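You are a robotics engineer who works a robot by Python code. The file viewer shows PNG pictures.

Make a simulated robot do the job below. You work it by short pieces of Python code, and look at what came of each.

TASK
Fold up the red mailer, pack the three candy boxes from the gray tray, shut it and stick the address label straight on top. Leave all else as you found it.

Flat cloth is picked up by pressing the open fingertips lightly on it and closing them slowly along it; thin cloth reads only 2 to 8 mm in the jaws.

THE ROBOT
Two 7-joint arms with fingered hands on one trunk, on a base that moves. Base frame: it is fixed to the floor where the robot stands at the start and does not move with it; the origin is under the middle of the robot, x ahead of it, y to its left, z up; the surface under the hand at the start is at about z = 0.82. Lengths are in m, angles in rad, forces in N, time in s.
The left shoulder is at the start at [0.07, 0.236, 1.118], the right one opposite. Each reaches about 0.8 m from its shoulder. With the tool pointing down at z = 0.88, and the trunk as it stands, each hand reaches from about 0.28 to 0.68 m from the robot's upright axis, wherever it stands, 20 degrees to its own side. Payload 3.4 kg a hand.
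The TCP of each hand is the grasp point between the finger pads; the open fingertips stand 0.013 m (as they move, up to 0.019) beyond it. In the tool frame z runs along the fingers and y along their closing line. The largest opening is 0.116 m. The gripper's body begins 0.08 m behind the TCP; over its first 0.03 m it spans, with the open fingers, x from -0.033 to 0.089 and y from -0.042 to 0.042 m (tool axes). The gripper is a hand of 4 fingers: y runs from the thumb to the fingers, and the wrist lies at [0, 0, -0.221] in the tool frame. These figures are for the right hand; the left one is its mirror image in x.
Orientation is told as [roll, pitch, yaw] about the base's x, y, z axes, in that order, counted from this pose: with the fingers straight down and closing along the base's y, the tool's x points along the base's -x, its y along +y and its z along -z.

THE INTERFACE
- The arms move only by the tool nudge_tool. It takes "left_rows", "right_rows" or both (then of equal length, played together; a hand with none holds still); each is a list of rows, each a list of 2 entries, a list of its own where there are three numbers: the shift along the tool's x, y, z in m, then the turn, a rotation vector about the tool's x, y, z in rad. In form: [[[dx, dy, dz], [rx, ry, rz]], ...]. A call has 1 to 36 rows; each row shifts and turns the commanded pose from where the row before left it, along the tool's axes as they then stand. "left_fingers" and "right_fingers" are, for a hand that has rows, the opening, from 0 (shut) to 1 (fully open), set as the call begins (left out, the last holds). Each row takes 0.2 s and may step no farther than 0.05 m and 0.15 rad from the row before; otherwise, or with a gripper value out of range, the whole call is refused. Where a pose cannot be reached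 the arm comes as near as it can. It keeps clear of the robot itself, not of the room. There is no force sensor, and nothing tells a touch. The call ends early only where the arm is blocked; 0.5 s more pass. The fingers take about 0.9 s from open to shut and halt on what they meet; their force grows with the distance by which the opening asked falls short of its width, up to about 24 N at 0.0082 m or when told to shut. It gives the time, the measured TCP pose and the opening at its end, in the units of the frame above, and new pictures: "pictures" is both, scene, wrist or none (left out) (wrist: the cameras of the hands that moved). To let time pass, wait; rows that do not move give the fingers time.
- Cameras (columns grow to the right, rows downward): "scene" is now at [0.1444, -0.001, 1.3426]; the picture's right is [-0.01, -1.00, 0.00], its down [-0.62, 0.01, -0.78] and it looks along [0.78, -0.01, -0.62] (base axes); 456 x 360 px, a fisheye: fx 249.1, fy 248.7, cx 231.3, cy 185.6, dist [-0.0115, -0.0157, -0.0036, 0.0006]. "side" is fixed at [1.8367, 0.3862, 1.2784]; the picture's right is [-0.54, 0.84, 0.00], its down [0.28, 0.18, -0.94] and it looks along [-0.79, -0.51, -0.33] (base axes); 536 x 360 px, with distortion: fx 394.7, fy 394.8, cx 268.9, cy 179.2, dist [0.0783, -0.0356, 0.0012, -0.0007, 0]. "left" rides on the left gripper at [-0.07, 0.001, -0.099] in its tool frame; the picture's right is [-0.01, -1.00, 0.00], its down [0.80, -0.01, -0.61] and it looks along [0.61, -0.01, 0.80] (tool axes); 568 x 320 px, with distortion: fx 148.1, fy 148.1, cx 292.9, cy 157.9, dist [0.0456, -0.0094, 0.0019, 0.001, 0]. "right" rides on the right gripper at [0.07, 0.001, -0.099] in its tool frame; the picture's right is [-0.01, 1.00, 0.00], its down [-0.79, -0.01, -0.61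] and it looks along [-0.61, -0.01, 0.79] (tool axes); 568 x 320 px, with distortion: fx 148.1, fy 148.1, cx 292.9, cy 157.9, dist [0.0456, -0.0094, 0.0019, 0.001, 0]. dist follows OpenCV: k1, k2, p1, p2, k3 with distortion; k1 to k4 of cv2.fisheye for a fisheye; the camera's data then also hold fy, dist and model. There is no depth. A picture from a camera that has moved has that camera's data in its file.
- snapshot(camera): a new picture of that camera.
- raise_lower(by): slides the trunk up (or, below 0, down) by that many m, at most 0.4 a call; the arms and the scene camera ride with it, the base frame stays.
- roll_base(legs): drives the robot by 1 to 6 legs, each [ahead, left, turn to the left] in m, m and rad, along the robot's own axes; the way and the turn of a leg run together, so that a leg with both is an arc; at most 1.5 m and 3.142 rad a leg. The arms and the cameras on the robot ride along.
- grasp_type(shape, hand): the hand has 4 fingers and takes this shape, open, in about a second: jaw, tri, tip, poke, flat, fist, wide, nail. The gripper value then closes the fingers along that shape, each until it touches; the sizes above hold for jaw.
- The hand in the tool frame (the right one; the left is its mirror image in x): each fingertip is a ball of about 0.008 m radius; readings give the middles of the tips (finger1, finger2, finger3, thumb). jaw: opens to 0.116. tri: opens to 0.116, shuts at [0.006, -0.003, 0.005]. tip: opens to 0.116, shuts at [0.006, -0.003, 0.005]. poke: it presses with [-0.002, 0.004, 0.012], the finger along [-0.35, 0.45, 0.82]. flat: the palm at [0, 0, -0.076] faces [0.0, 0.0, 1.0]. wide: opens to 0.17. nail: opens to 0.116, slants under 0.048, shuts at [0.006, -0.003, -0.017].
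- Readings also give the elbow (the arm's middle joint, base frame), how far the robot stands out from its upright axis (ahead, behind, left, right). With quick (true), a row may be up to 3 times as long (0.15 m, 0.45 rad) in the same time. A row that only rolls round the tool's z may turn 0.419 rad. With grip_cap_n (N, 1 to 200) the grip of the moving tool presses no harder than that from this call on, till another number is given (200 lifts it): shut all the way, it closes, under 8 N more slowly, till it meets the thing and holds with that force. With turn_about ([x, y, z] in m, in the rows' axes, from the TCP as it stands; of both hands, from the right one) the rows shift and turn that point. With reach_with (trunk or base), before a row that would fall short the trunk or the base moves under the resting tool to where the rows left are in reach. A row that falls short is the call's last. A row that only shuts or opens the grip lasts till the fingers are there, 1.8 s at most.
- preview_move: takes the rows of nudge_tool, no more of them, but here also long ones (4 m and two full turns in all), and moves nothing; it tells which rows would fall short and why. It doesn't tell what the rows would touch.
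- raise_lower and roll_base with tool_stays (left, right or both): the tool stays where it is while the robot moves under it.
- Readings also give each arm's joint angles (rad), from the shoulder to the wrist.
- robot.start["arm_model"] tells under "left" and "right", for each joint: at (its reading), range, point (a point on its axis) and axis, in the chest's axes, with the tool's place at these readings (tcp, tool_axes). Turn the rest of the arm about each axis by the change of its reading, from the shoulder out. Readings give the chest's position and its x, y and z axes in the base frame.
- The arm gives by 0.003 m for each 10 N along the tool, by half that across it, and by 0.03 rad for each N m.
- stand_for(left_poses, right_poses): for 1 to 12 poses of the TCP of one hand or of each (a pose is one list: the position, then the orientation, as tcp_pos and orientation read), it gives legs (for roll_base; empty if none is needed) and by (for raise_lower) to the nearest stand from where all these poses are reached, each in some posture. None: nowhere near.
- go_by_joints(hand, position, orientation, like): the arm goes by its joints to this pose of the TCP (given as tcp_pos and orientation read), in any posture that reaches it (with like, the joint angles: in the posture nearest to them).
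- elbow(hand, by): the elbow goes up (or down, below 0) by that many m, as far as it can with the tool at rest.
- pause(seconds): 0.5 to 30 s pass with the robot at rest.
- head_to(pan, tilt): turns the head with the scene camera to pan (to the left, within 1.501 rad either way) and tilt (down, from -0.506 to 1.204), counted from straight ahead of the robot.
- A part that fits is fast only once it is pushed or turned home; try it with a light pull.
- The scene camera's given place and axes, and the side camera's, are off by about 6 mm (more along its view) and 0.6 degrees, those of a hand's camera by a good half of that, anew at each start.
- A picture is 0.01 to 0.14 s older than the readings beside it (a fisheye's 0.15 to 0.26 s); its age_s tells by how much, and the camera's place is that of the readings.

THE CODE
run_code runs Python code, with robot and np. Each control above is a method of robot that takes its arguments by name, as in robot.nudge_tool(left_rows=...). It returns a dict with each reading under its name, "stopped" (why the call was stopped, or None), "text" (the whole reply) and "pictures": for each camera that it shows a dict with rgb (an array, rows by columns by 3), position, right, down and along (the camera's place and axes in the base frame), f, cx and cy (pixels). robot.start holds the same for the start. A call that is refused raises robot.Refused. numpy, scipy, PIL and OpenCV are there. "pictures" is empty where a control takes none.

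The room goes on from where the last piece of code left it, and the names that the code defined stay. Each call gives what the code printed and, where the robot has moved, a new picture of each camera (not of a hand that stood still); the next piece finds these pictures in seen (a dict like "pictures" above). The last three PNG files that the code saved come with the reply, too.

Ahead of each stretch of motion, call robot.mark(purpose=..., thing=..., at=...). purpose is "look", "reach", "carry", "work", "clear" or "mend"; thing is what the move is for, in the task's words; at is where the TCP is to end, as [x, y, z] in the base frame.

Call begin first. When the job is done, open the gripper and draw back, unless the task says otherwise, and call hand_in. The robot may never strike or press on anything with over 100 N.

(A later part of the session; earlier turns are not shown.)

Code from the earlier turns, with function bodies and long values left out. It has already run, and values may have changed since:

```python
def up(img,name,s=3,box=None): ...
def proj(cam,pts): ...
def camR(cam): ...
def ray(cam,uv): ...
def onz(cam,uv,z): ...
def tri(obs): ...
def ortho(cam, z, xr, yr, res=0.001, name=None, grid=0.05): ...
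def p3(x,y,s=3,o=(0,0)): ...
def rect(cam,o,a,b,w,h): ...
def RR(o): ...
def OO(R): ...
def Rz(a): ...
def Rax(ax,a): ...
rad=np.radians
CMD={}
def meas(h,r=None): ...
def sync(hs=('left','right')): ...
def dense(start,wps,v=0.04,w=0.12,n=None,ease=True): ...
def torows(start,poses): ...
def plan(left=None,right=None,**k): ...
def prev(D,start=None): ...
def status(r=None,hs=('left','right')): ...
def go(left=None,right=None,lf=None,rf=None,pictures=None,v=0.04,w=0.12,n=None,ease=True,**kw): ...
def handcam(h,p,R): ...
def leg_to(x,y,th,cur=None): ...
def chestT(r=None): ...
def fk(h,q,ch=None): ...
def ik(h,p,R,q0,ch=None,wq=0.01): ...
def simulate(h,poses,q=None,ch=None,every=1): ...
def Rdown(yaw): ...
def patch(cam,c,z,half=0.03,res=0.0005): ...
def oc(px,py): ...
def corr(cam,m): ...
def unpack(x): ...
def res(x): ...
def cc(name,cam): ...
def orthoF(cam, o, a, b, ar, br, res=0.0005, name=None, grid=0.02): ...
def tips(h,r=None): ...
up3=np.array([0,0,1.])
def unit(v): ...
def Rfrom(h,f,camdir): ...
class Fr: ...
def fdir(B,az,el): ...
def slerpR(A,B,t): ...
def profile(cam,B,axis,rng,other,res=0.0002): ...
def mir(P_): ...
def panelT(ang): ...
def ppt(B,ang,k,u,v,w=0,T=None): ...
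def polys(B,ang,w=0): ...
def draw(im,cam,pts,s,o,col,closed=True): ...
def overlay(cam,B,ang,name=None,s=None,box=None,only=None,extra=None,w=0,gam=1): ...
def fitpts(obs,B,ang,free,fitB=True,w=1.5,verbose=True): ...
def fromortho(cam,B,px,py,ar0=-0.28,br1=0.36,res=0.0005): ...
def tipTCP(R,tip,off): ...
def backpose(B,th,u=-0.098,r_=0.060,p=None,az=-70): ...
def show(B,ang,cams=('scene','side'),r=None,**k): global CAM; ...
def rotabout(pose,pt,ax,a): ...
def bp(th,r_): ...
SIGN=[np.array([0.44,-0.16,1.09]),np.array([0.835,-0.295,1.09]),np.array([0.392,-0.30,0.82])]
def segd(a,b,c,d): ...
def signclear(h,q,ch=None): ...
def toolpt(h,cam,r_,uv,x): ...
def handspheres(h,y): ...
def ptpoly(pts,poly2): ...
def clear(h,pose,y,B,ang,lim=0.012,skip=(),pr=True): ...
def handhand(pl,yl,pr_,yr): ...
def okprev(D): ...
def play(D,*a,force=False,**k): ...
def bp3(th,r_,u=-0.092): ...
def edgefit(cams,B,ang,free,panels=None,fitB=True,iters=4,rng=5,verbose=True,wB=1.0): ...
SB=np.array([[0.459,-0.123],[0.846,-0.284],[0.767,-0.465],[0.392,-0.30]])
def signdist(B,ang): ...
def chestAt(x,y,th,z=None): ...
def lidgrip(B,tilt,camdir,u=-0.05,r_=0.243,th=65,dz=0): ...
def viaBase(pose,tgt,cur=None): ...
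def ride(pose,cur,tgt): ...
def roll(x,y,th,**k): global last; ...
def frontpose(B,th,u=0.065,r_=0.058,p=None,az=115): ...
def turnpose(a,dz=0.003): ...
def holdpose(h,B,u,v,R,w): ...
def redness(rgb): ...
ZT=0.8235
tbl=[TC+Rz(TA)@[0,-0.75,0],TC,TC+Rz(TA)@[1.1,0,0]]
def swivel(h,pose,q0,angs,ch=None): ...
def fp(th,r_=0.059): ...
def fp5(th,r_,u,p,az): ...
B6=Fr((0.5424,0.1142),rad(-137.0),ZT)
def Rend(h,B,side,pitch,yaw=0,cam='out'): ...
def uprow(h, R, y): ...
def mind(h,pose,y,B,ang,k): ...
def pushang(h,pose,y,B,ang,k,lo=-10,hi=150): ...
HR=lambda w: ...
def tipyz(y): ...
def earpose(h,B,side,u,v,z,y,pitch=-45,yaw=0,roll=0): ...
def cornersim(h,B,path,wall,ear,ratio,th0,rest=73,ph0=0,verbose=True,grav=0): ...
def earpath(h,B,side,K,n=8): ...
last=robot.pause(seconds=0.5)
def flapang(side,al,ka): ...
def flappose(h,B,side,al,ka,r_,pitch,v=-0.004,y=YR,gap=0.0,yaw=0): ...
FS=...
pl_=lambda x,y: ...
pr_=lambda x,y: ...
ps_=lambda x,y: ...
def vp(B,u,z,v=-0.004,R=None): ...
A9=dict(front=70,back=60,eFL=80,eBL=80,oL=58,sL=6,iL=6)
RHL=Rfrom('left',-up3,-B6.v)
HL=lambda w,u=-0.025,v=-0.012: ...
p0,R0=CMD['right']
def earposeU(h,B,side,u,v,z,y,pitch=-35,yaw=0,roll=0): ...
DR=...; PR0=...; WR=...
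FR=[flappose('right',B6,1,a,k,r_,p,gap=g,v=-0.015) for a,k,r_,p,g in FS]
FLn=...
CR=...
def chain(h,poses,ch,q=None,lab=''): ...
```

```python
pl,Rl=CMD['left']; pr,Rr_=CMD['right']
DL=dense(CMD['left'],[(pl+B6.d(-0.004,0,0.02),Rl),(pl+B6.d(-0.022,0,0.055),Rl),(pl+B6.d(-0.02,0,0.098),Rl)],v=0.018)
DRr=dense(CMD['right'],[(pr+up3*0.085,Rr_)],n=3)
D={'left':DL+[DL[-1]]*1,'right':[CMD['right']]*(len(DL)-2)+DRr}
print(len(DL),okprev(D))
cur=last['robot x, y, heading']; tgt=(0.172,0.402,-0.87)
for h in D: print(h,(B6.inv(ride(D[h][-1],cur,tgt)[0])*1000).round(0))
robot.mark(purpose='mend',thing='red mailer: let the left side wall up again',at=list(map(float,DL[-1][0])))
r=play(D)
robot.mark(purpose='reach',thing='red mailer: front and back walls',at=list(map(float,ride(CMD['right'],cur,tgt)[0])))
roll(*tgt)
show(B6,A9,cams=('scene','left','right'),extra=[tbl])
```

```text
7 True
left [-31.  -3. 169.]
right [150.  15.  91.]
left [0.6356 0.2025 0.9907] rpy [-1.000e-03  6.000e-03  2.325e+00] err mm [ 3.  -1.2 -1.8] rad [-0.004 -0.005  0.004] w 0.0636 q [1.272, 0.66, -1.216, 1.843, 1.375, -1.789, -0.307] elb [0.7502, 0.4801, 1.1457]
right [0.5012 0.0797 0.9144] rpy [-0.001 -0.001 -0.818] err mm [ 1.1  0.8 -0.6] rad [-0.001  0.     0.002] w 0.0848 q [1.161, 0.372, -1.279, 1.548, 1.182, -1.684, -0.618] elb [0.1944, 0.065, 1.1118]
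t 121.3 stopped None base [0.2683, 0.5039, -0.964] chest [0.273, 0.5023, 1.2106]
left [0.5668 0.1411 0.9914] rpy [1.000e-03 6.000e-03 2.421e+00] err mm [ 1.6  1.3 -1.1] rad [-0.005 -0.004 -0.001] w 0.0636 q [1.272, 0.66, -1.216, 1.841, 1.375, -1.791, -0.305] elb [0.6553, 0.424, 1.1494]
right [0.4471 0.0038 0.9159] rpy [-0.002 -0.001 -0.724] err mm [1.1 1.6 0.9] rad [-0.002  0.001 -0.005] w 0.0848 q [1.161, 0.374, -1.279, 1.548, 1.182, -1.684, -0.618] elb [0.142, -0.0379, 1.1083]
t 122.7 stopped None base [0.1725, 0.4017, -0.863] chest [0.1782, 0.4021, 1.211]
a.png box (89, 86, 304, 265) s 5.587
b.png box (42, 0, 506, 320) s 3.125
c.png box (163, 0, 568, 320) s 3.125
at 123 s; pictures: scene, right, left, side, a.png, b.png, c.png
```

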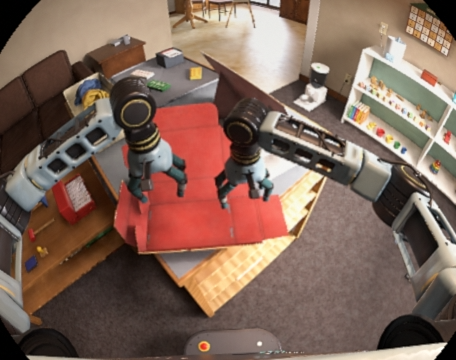

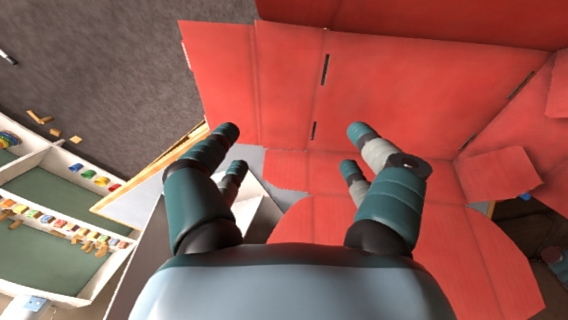

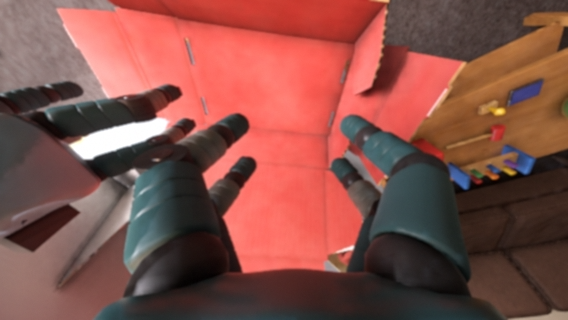

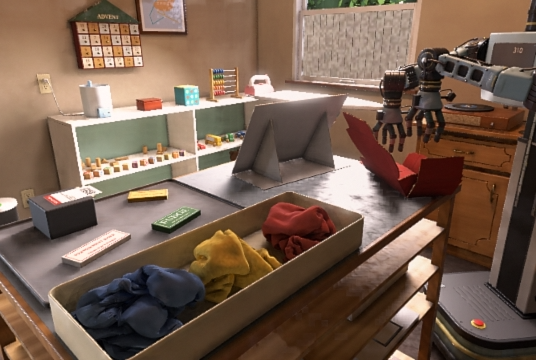

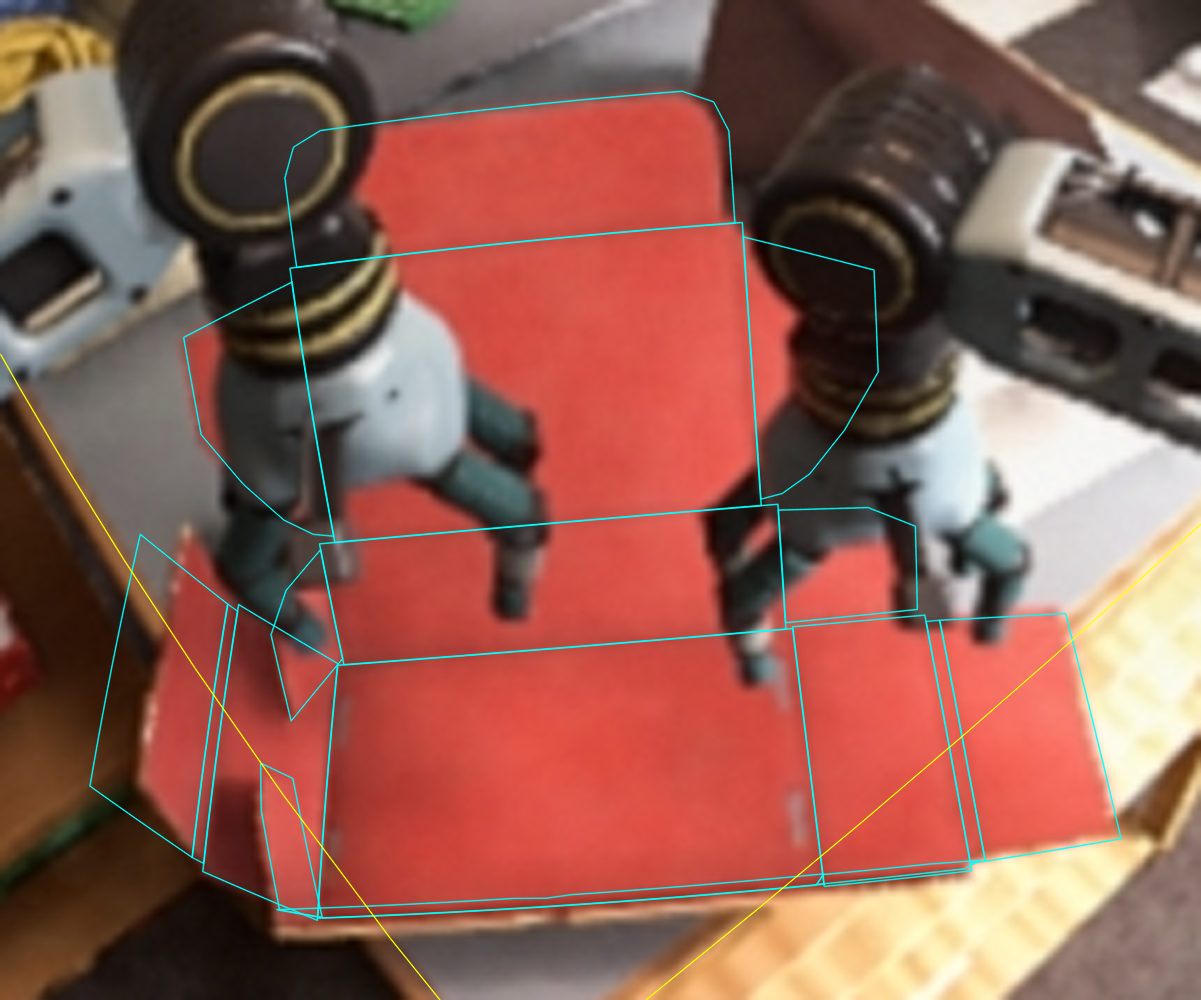

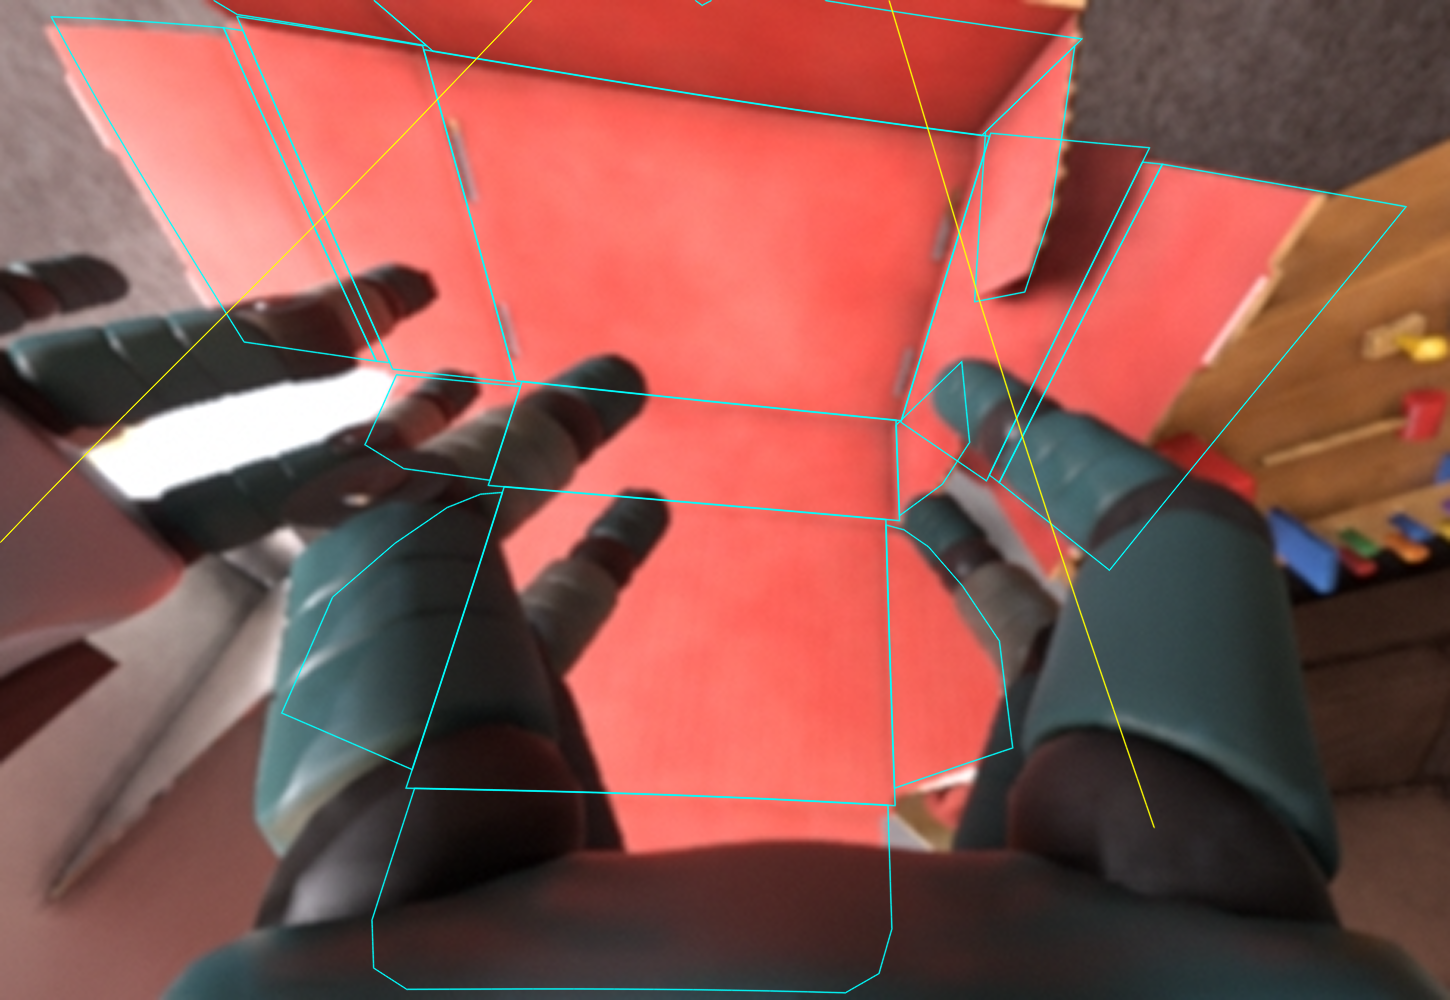

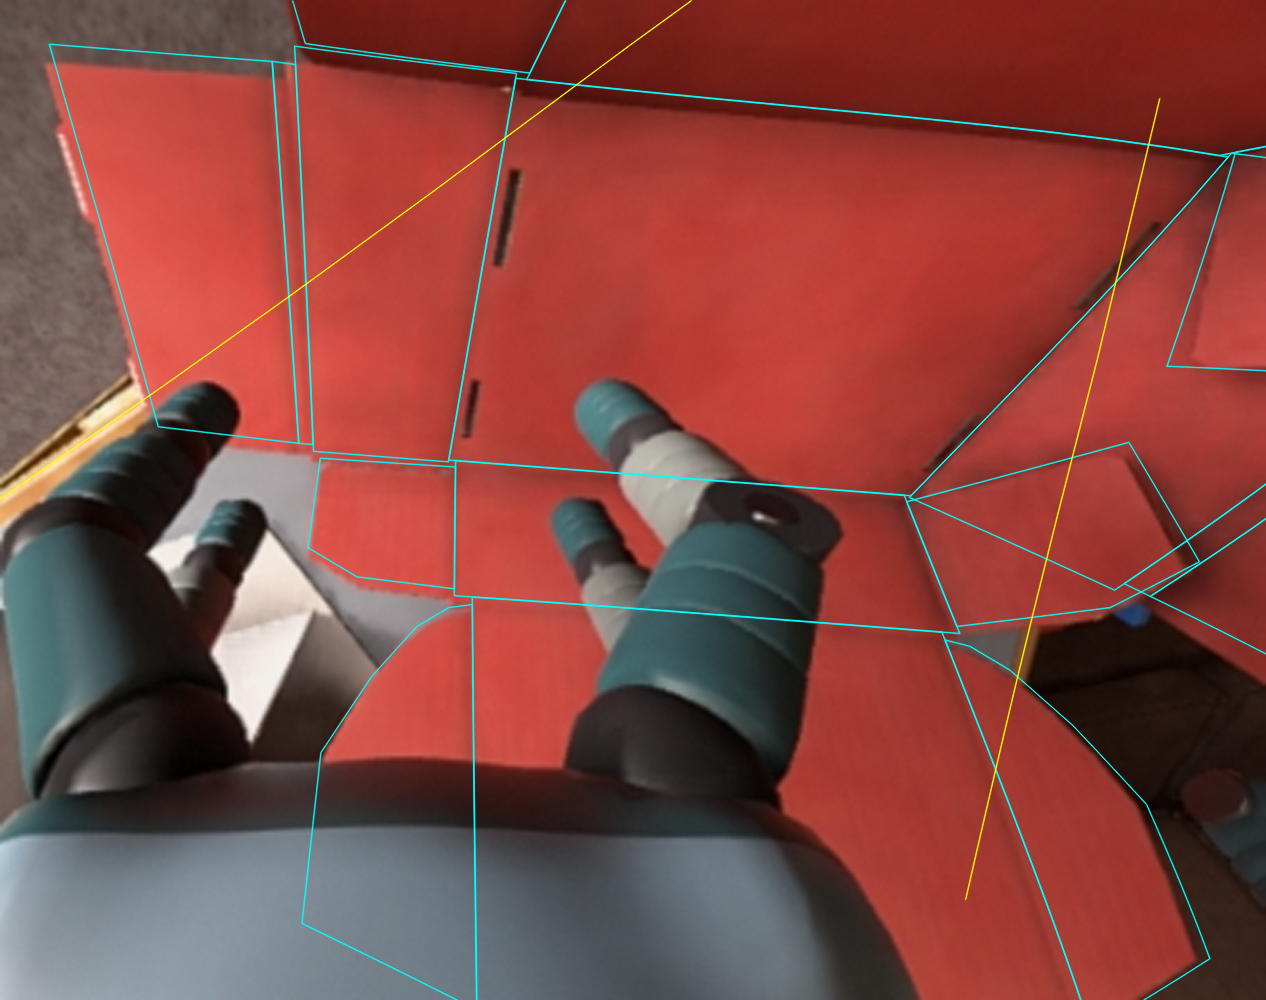

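```python
L=CAM['left']; Rr=CAM['right']; S=CAM['scene']
pl_=lambda x,y:p3(x,y,3.125,(42,0)); pr_=lambda x,y:p3(x,y,3.125,(163,0)); ps_=lambda x,y:p3(x,y,5.587,(89,86))
obs=[(L,'iL',(-261,-65.5,0),pl_(1320,196)),(L,'oL',(-187.5,-72.5,0),pl_(1147,150)),(S,'iL',(-261,65.5,0),ps_(186,527)),(S,'iL',(-261,-65.5,0),ps_(141,778)),(S,'front',(-115.6,-140,0),ps_(277,937)),(S,'front',(115.6,-140,0),ps_(822,897)),(L,'front',(-115.6,-140,0),pl_(1080,12)),
(Rr,'eBL',(-183.5,76,0),pr_(1120,455)),(Rr,'eBL',(-183.5,122,0),pr_(1197,566)),(Rr,'eFL',(-183.5,-76,0),pr_(1190,362)),(L,'eFL',(-183.5,-76,0),pl_(975,297)),(Rr,'eBR',(183.5,122,0),pr_(305,553)),(Rr,'dL',(-167.5,203,0),pr_(1143,800)),(Rr,'dL',(-167.5,253,0),pr_(1197,962))]
_,A10=fitpts(obs,B6,{**A9,'sL':14,'iL':14},['front','back','eFL','eBL','oL','iL'],fitB=False)
A10={k:float(v) for k,v in A10.items()}
E=[(0.215,0.040,0.055,0.089,11),(0.182,0.040,0.045,0.089,11),(0.183,0.01,0.045,0.089,13),(0.182,-0.024,0.045,0.089,13),(0.163,-0.023,0.045,0.089,0),(0.14,-0.008,0.045,0.089,0),(0.108,0.002,0.045,0.089,0)]
WC=[]
for e,(fa,ba) in zip(E,[(63,58),(63,58),(63,75),(63,90),(63,90),(78,88),(86,86)]):
    P=earposeU('right',B6,1,e[0],e[1],e[2],e[3],-30,e[4]); WC.append(P); A={**A10,'front':fa,'back':ba}
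    pf=pushang('right',P,e[3],B6,A,'eFR',hi=60); pb=pushang('right',P,e[3],B6,A,'eBR',hi=60)
    print(e,pf,pb)
    clear('right',P,e[3],B6,{**A,'eFR':pf[0]+1 if pf else 0,'eBR':pb[0]+1 if pb else 0},lim=0.012)
p0,R0=CMD['right']
DR=dense(CMD['right'],[(B6.p(0.20,0.03,0.082),slerpR(R0,WC[0][1],0.6)),WC[0]],v=0.035,w=0.13)
PHL=HL(-0.0065,u=-0.025,v=-0.012)
DL=dense(CMD['left'],[HL(0.05),HL(0.004),PHL],n=len(DR))
for a,b in zip(DL,DR):
    clear('right',b,0.089,B6,A10,lim=0.012); print(handhand(a,0.05,b,0.089))
clear('left',PHL,0.05,B6,{**A10,'back':92,'front':92,'lid':5},lim=0.03)
D={'left':DL,'right':DR}; print(len(DR),okprev(D),okprev({'right':DR+dense(DR[-1],WC[1:])}))
q=simulate('right',DR+WC[1:2],every=50); print(signclear('right',q))
```

```text
c [0.5424 0.1142 0.8235] a -137.0 {'front': np.float64(64.3), 'back': np.float64(59.1), 'eFL': np.float64(81.9), 'eBL': np.float64(81.5), 'oL': np.float64(58.3), 'iL': np.float64(19.6)} res [[0.1, -0.1], [0.5, -0.9], [0.2, -0.8], [-0.0, -0.0], [0.1, -2.1], [0.5, -1.3], [2.7, -0.7], [2.0, -3.6], [-1.1, -0.6], [-0.1, 1.0], [0.2, 0.5], [0.9, -1.7], [-1.2, 1.0], [0.7, -2.2]]
(0.215, 0.04, 0.055, 0.089, 11) None None
   right 
(0.182, 0.04, 0.045, 0.089, 11) None None
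   right iR: tipb- 4, distb- 7 | table: tipb+ 7, distb+ 10
(0.183, 0.01, 0.045, 0.089, 13) None (np.float64(2.0), 'distc+', [175.0, 128.0, -10.0])
   right eBR: distc+ 1, tipc+ 5 | iR: tipb- 5, distb- 7 | table: tipb+ 7, distb+ 10
(0.182, -0.024, 0.045, 0.089, 13) None (np.float64(22.0), 'tipc+', [162.0, 118.0, -9.0])
   right eBR: tipc+ 1, distc+ 1, tipb+ 12 | oR: tipb+ 4, distb+ 7 | sR: tipb+ 6, distb+ 7 | iR: distb+ 9, tipb+ 10 | table: tipb+ 7, distb+ 10
(0.163, -0.023, 0.045, 0.089, 0) (np.float64(0.0), 'distc-', [175.0, -135.0, -7.0]) (np.float64(20.0), 'distc+', [181.0, 128.0, -9.0])
   right eBR: distc+ 0, tipc+ 2, distb+ 8, tipb+ 9 | eFR: distc- 0, tipc- 6 | oR: tipb+ 4, distb+ 7 | sR: tipb+ 5, distb+ 7 | iR: distb+ 8, tipb+ 9 | table: tipb+ 7, distb+ 10
(0.14, -0.008, 0.045, 0.089, 0) (np.float64(13.0), 'distc-', [168.0, -135.0, -10.0]) (np.float64(19.0), 'distc+', [168.0, 134.0, -10.0])
   right eBR: distc+ 1, tipc+ 6, proxc+ 7, distb+ 8 | eFR: distc- 0, proxc- 5, proxb- 9, distb- 9 | oR: tipb+ 6, distb+ 8 | table: tipb+ 7, distb+ 10
(0.108, 0.002, 0.045, 0.089, 0) (np.float64(60.0), 'distc-', [112.0, -125.0, -6.0]) (np.float64(35.0), 'proxc+', [160.0, 145.0, -8.0])
   right back: distc+ 0, tipc+ 7 | front: distc- -3, tipc- 3, tipb- 9, distb- 11 | lid: distc+ 11 | eBR: proxc+ 0, distc+ 0, proxb+ 4, tipc+ 8 | eFR: distc- -3, tipc- 5, tipb- 9, distb- 11 | dR: distc+ 8, proxc+ 12 | oR: tipb- 10, distb- 11 | table: tipb+ 7, distb+ 10
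   right 
(0.048, 'tipc+', 'distc+')
   right 
(0.05, 'tipb+', 'distc+')
   right 
(0.048, 'tipb+', 'tipc+')
   right 
(0.052, 'distb+', 'tipc+')
   right 
(0.06, 'distb+', 'tipc+')
   right 
(0.07, 'distb+', 'tipc+')
   right 
(0.081, 'distb+', 'tipc+')
   right 
(0.095, 'distb+', 'tipc+')
   right dR: tipb+ 9, distb+ 12
(0.11, 'distb+', 'tipc+')
   right dR: tipb+ 9
(0.125, 'distb+', 'tipc+')
   right 
(0.14, 'distb+', 'tipc+')
   right 
(0.154, 'distb+', 'tipc+')
   right 
(0.167, 'distb+', 'tipc+')
   right 
(0.18, 'distb+', 'tipc+')
   right 
(0.181, 'distc+', 'tipc-')
   left floor: tipb+ -6, tipb- -6, tipc+ -6, tipc- -6 | front: proxc- 25, proxc+ 25, cam 25, distc+ 26 | lid: wrist 16, neck 29 | tuck: wrist 9 | eBL: distb- 30 | eFL: distc- 26, proxc- 29 | table: tipb+ -4, tipb- -4, tipc+ -4, tipc- -4
15 True True
0 [ 0.444 -0.001  0.915] q [ 1.16  0.38 -1.25  1.51  1.22 -1.69 -0.62] elb [ 0.142 -0.038  1.11 ] wr [ 0.444 -0.01   1.136] e 0.0000 0.000
15 [ 0.436 -0.041  0.848] q [ 0.77  0.43 -0.81  0.9   1.87 -1.45 -0.16] elb [ 0.093 -0.011  1.037] wr [ 0.323 -0.196  0.958] e 0.0000 0.000
[np.float64(0.379), np.float64(0.099), np.float64(0.096)]
at 123 s; pictures: scene, side
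```

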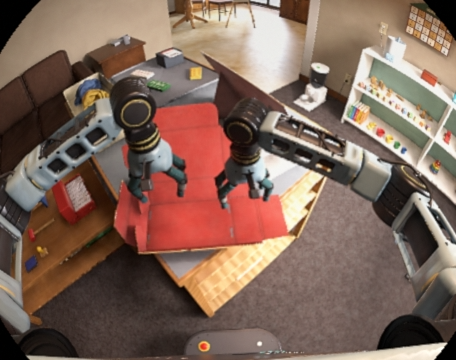

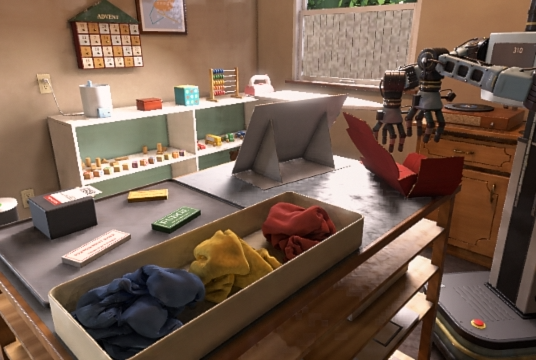

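```python
print(np.array(SIGN),np.array(SB))
def carddist(P):
    """distance of points to the card's face and its struts (as a wedge)"""
    a,b=np.array(SIGN[0]),np.array(SIGN[1]); f0=np.array([SB[3][0],SB[3][1],0.82]); f1=np.array([SB[2][0],SB[2][1],0.82])
    g=np.linspace(0,1,25); Q=np.array([(a*(1-s)+b*s)*(1-t)+(f0*(1-s)+f1*s)*t for s in g for t in g])
    k0=np.array([SB[0][0],SB[0][1],0.82]); k1=np.array([SB[1][0],SB[1][1],0.82])
    Q2=np.array([((a*(1-s)+b*s)*0.75+(f0*(1-s)+f1*s)*0.25)*(1-t)+(k0*(1-s)+k1*s)*t for s in np.linspace(0.15,0.85,15) for t in g])
    Q=np.r_[Q,Q2]; return np.min(np.linalg.norm(np.array(P)[:,None]-Q[None],axis=2),axis=1)
def cardclear(h,poses,y=0.089,q=None,ch=None):
    q=np.array(last[h+'_joint angles']) if q is None else q; out=[]
    sp=handspheres(h,y); rr=np.array([s[2] for s in sp])
    for p,R in poses:
        q,_,_=ik(h,p,R,q,ch); pts=fk(h,q,ch)[2]
        C=p+np.array([s[1] for s in sp])@R.T
        fa=np.array([pts[3]*(1-t)+pts[5]*t for t in np.linspace(0,1,8)])
        out.append(int(1000*min((carddist(C)-rr).min(),(carddist(fa)-0.05).min())))
    return out
print(cardclear('right',DR+WC[1:]))
DR=dense(CMD['right'],[(B6.p(0.165,-0.015,0.088),slerpR(R0,WC[0][1],0.35)),(B6.p(0.205,-0.005,0.07),slerpR(R0,WC[0][1],0.8)),WC[0]],v=0.035,w=0.13)
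print(cardclear('right',DR+WC[1:]))
DL=dense(CMD['left'],[HL(0.05),HL(0.004),PHL],n=len(DR))
for a,b in zip(DL,DR):
    o=clear('right',b,0.089,B6,A10,lim=0.012,pr=False); print(handhand(a,0.05,b,0.089)[0],o)
D={'left':DL,'right':DR}; print(len(DR),okprev(D))
```

```text
[[ 0.44  -0.16   1.09 ]
 [ 0.835 -0.295  1.09 ]
 [ 0.392 -0.3    0.82 ]] [[ 0.459 -0.123]
 [ 0.846 -0.284]
 [ 0.767 -0.465]
 [ 0.392 -0.3  ]]
[106, 82, 59, 37, 16, 1, -3, 2, 12, 22, 33, 43, 45, 40, 39, 39, 68, 101, 101, 93, 99]
[111, 98, 83, 68, 54, 43, 36, 35, 41, 50, 59, 68, 71, 50, 39, 39, 68, 101, 101, 93, 99]
0.045 {}
0.04 {}
0.037 {}
0.039 {}
0.04 {}
0.042 {}
0.049 {}
0.06 {}
0.075 {}
0.093 {}
0.112 {}
0.131 {}
0.151 {('eBR', 'tipb+'): 10.2}
0.174 {}
0.181 {}
15 True
at 123 s; pictures: scene, side
```

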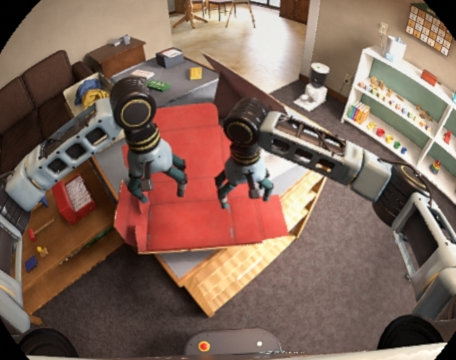

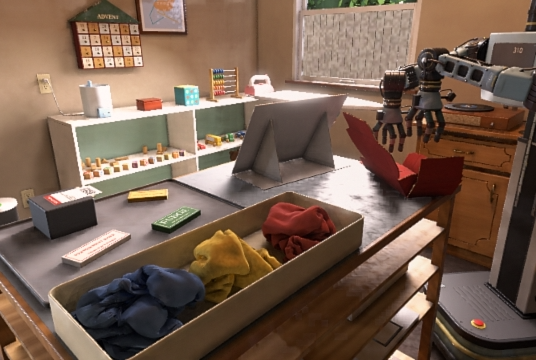

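```python
E=[(0.215,-0.034,0.055,0.089,-11),(0.182,-0.033,0.045,0.089,-11),(0.183,0.0,0.045,0.089,-13),(0.183,0.033,0.045,0.089,-13),(0.163,0.032,0.045,0.089,0),(0.14,0.014,0.045,0.089,0),(0.108,0.002,0.045,0.089,0)]
WC=[]
for e,(fa,ba) in zip(E,[(64,59),(64,59),(82,59),(92,59),(92,59),(90,75),(86,86)]):
    P=earposeU('right',B6,1,e[0],e[1],e[2],e[3],-30,e[4]); WC.append(P); A={**A10,'front':fa,'back':ba}
    pf=pushang('right',P,e[3],B6,A,'eFR',hi=60); pb=pushang('right',P,e[3],B6,A,'eBR',hi=60)
    print(e,pf,pb)
    clear('right',P,e[3],B6,{**A,'eFR':pf[0]+1 if pf else 0,'eBR':pb[0]+1 if pb else 0},lim=0.012)
DR=dense(CMD['right'],[(B6.p(0.185,-0.02,0.088),slerpR(R0,WC[0][1],0.5)),WC[0]],v=0.035,w=0.13)
print(cardclear('right',DR+WC[1:]))
DL=dense(CMD['left'],[HL(0.05),HL(0.004),PHL],n=len(DR))
for a,b in zip(DL,DR):
    o=clear('right',b,0.089,B6,A10,lim=0.012,pr=False); print(handhand(a,0.05,b,0.089)[0],o)
D={'left':DL,'right':DR}; print(len(DR),okprev(D),okprev({'right':DR+dense(DR[-1],WC[1:])}))
```

```text
(0.215, -0.034, 0.055, 0.089, -11) None None
   right 
(0.182, -0.033, 0.045, 0.089, -11) None None
   right eFR: distc- 11 | iR: tipb+ 4, distb+ 7 | table: tipb+ 7, distb+ 10
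(0.183, 0.0, 0.045, 0.089, -13) (np.float64(5.0), 'distc-', [181.0, -129.0, -8.0]) None
   right eFR: distc- 0, tipc- 4 | iR: distb+ 10, tipb+ 11 | table: tipb+ 7, distb+ 10
(0.183, 0.033, 0.045, 0.089, -13) (np.float64(29.0), 'tipc-', [165.0, -118.0, -9.0]) None
   right eFR: tipc- 0, distc- 2 | oR: tipb- 4, distb- 7 | sR: tipb- 5, distb- 7 | iR: distb- 8, tipb- 9 | table: tipb+ 7, distb+ 10
(0.163, 0.032, 0.045, 0.089, 0) (np.float64(26.0), 'distc-', [177.0, -125.0, -9.0]) None
   right eBR: distc+ 5, tipc+ 10 | eFR: distc- 0, tipc- 1, tipb- 8, distb- 8 | oR: tipb- 4, distb- 7 | sR: tipb- 5, distb- 7 | iR: distb- 8, tipb- 9 | table: tipb+ 7, distb+ 10
(0.14, 0.014, 0.045, 0.089, 0) (np.float64(22.0), 'distc-', [169.0, -134.0, -10.0]) (np.float64(10.0), 'distc+', [168.0, 137.0, -9.0])
   right eBR: distc+ 0, proxc+ 5, proxb+ 8, distb+ 9 | eFR: distc- 0, tipc- 3, distb- 7, proxc- 8 | oR: tipb- 4, distb- 7 | table: tipb+ 7, distb+ 10
(0.108, 0.002, 0.045, 0.089, 0) (np.float64(60.0), 'distc-', [112.0, -125.0, -6.0]) (np.float64(35.0), 'proxc+', [160.0, 145.0, -8.0])
   right back: distc+ 0, tipc+ 7 | front: distc- -3, tipc- 3, tipb- 9, distb- 11 | lid: distc+ 11 | eBR: proxc+ 0, distc+ 0, proxb+ 4, tipc+ 8 | eFR: distc- -3, tipc- 5, tipb- 9, distb- 11 | dR: distc+ 8, proxc+ 12 | oR: tipb- 10, distb- 11 | table: tipb+ 7, distb+ 10
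[110, 95, 81, 69, 60, 56, 58, 65, 76, 90, 105, 119, 116, 115, 118, 120, 121, 117, 85, 53, 49, 73, 99]
0.046 {}
0.045 {}
0.045 {}
0.045 {}
0.048 {}
0.053 {}
0.06 {}
0.069 {}
0.08 {}
0.094 {}
0.108 {}
0.122 {}
0.137 {}
0.151 {}
0.166 {}
0.172 {}
0.17 {}
17 True True
at 123 s; pictures: scene, side
```

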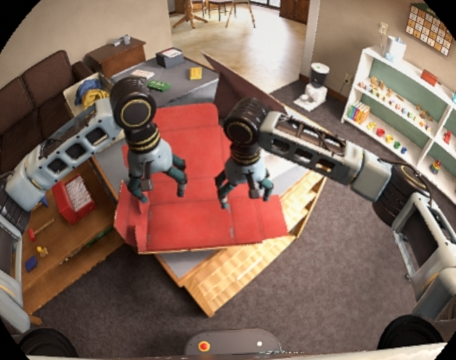

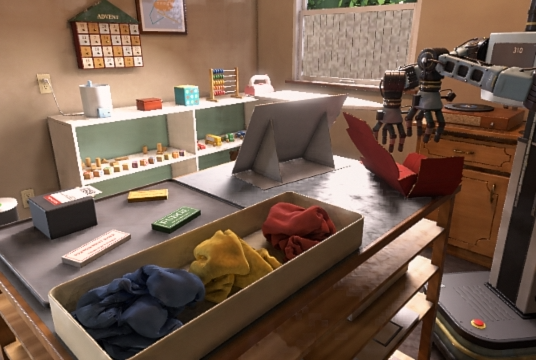

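```python
robot.mark(purpose='reach',thing='red mailer: floor and right ears',at=list(map(float,WC[0][0])))
r=play(D,0.5,1.0)
print(last['right_fingertips'])
E=[(0.182,-0.033,0.046,0.089,-11),(0.183,0.0,0.048,0.089,-13),(0.183,0.035,0.049,0.089,-13),(0.162,0.034,0.047,0.089,0)]
W=[earposeU('right',B6,1,e[0],e[1],e[2],e[3],-30,e[4]) for e in E]
robot.mark(purpose='work',thing='red mailer: gather the front and back walls upright',at=list(map(float,WC[-1][0])))
r=go(right=W,v=0.018,w=0.1,pictures='both')
print((B6.inv(np.array(tips('right')))*1000).round(1))
show(B6,{**A10,'front':90,'eFR':25},cams=('scene','left','right'))
```

```text
left [0.5524 0.1371 0.8354] rpy [0.    0.005 2.322] err mm [-0.1 -2.9  5.4] rad [-0.004 -0.003  0.001] w 0.0845 q [1.03, 0.613, -1.384, 1.707, 1.114, -1.494, -0.456] elb [0.6343, 0.4293, 1.0901]
right [ 0.3613 -0.0092  0.858 ] rpy [-1.000e-03  1.049e+00 -2.591e+00] err mm [ 0.8 -0.7  0.5] rad [ 0.001 -0.001 -0.007] w 0.1676 q [0.269, 0.92, -0.682, 1.723, 1.936, -0.887, 0.192] elb [-0.0736, 0.0097, 1.0378]
t 127.6 stopped None base [0.1723, 0.4016, -0.863] chest [0.1738, 0.4009, 1.2109]
[[0.0179, 0.094, -0.0138], [-0.0187, 0.0932, -0.013], [-0.0192, -0.093, -0.0125], [0.0185, -0.0931, -0.0121]]
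right [ 0.4451 -0.0238  0.8501] rpy [-0.009  1.049 -2.4  ] err mm [-0.8 -1.5  0.6] rad [ 0.005  0.002 -0.001] w 0.1662 q [0.62, 0.545, -0.798, 1.225, 1.861, -1.183, 0.068] elb [0.0499, -0.0056, 1.0192]
t 130.1 stopped None base [0.1723, 0.4016, -0.863] chest [0.1737, 0.4004, 1.211]
[[168.4 128.7  48.6]
 [186.  127.7  16.4]
 [185.6 -58.5  16.6]
 [166.  -55.9  47.3]]
a.png box (97, 86, 302, 264) s 5.618
b.png box (0, 25, 542, 320) s 2.768
c.png box (128, 0, 568, 301) s 3.322
at 130 s; pictures: scene, right, left, side, a.png, b.png, c.png
```

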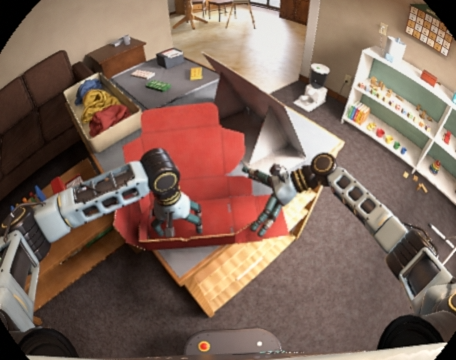

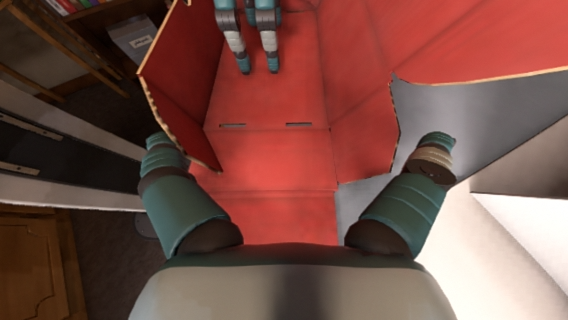

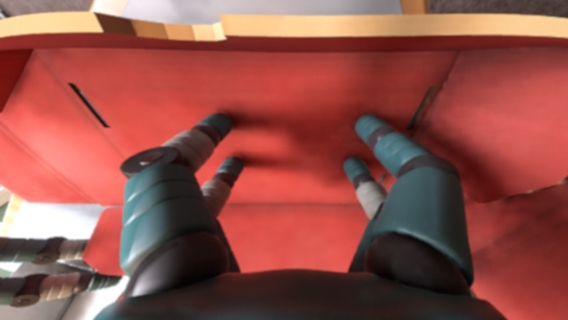

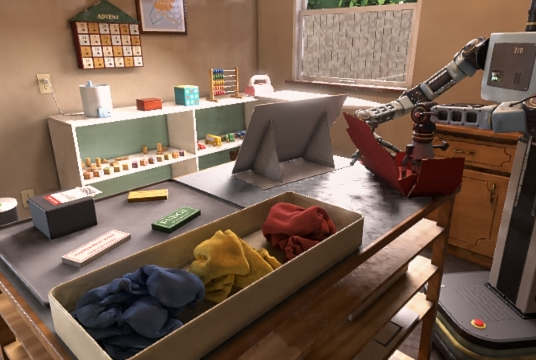

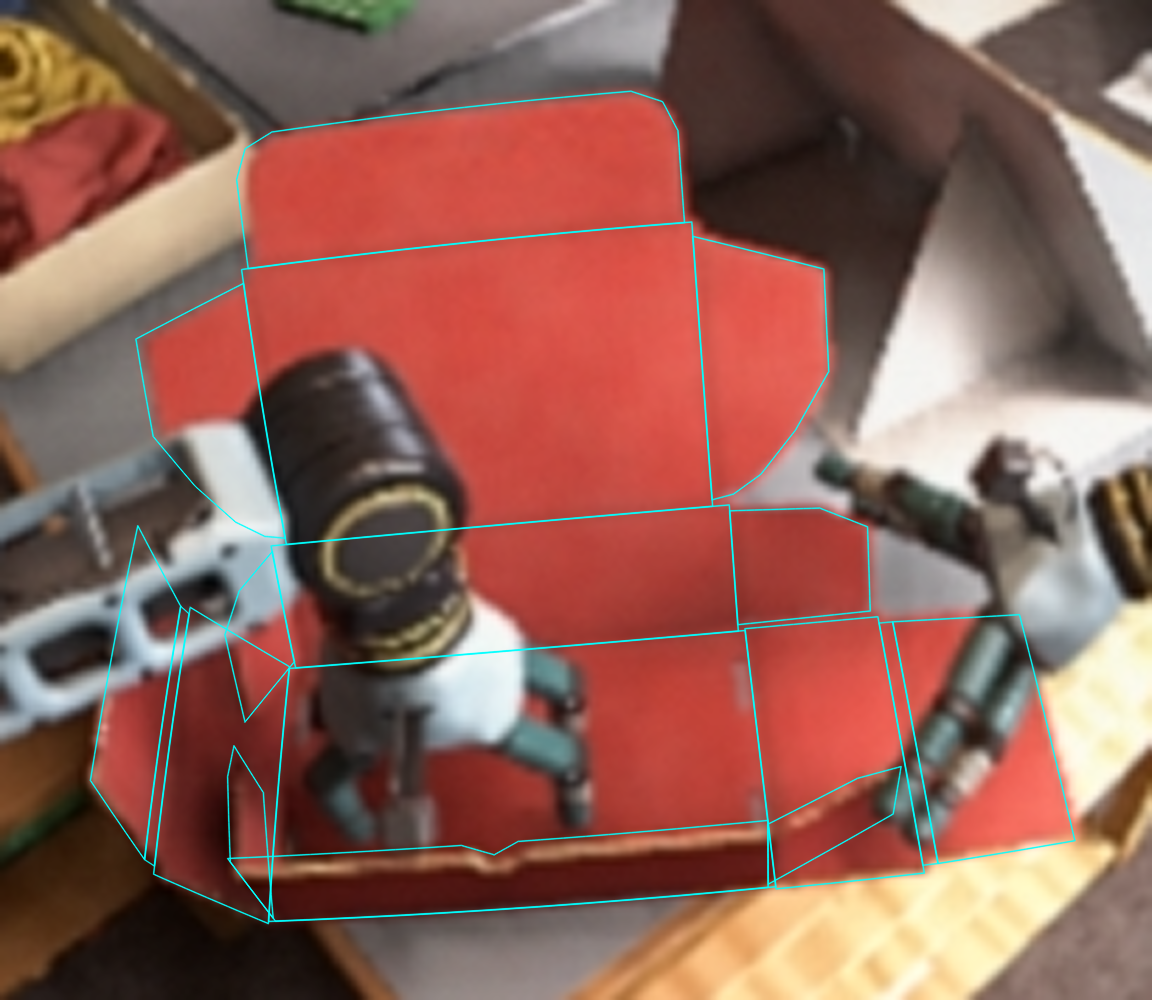

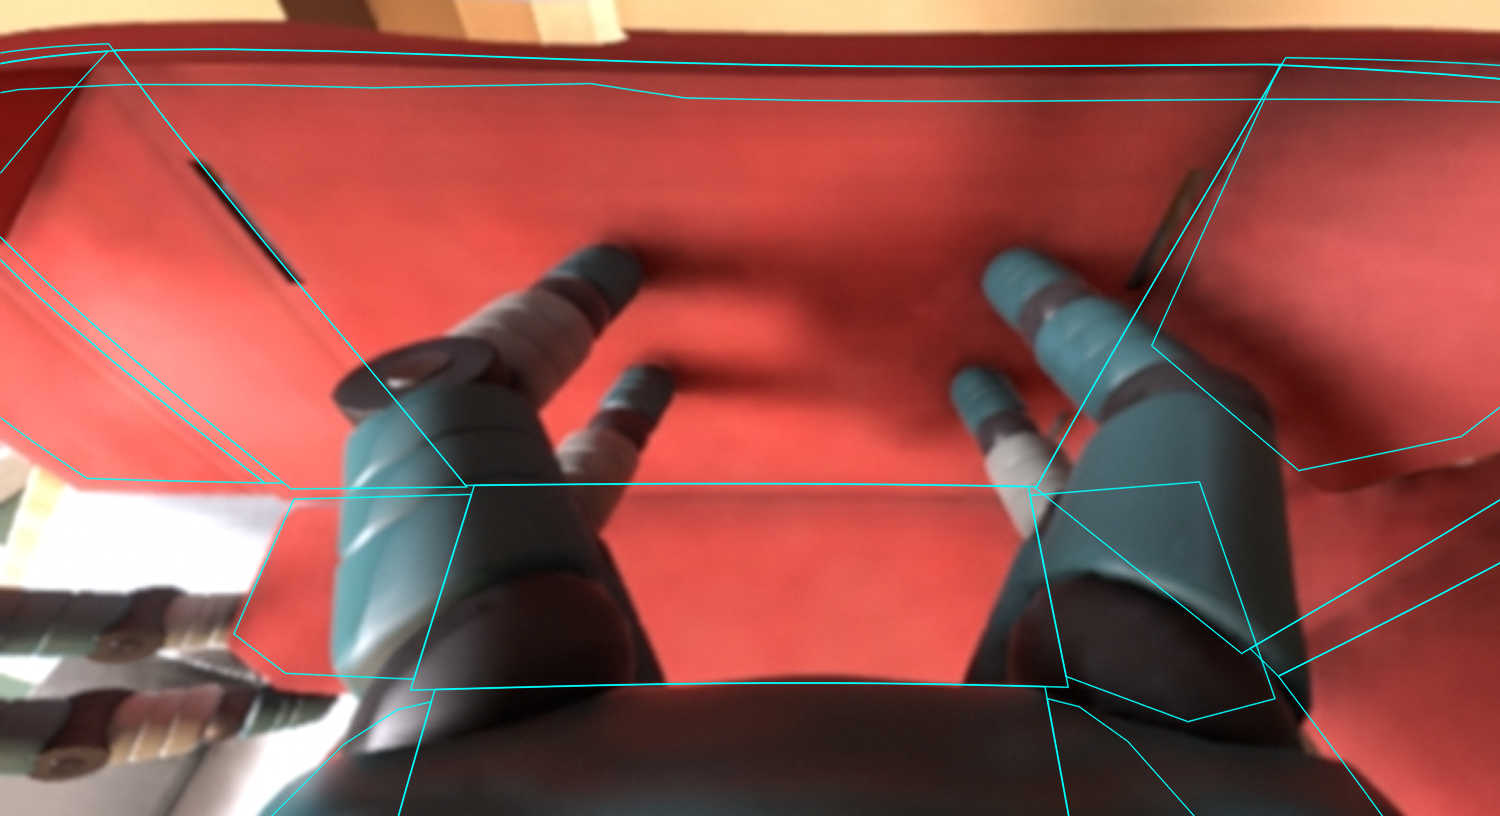

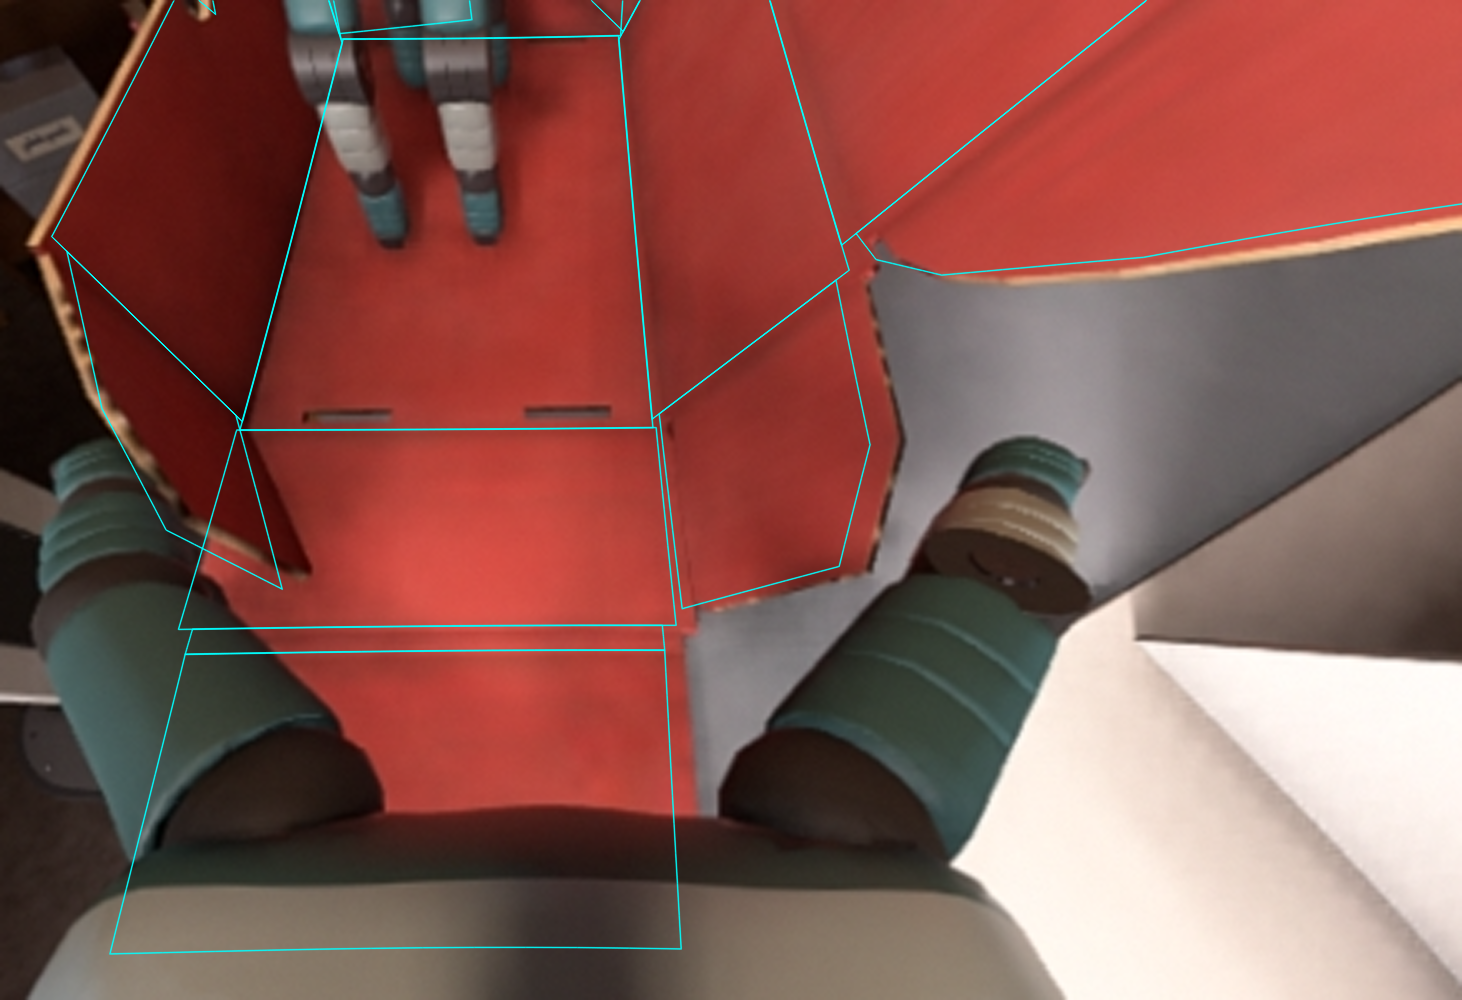

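```python
B7=Fr((0.5424,0.1142)+0.002*B6.v[:2],rad(-136.5),ZT)
W=[earposeU('right',B7,1,0.148,0.012,0.047,0.093,-30,0),earposeU('right',B7,1,0.112,0.001,0.048,0.093,-30,0)]
r=go(right=W,v=0.014,pictures='both')
print((B7.inv(np.array(tips('right')))*1000).round(1))
show(B7,{**A10,'front':84,'back':84,'eFR':30,'eBR':30},cams=('scene','left','right'))
```

```text
right [0.4632 0.0298 0.8576] rpy [ 0.122  1.045 -2.3  ] err mm [-0.8 -5.8  8.7] rad [-0.044 -0.042 -0.023] w 0.1694 q [0.552, 0.565, -0.85, 1.449, 1.777, -1.007, 0.18] elb [0.0326, 0.0023, 1.0112]
t 132.1 stopped None base [0.1723, 0.4016, -0.863] chest [0.1701, 0.4023, 1.2114]
[[120.4  97.6  63. ]
 [138.3  97.8  30.1]
 [133.8 -87.9  18. ]
 [119.1 -95.3  50.8]]
a.png box (96, 99, 302, 264) s 6.061
b.png box (0, 13, 568, 320) s 2.641
c.png box (142, 0, 528, 320) s 3.125
at 133 s; pictures: scene, right, side, a.png, b.png, c.png
```

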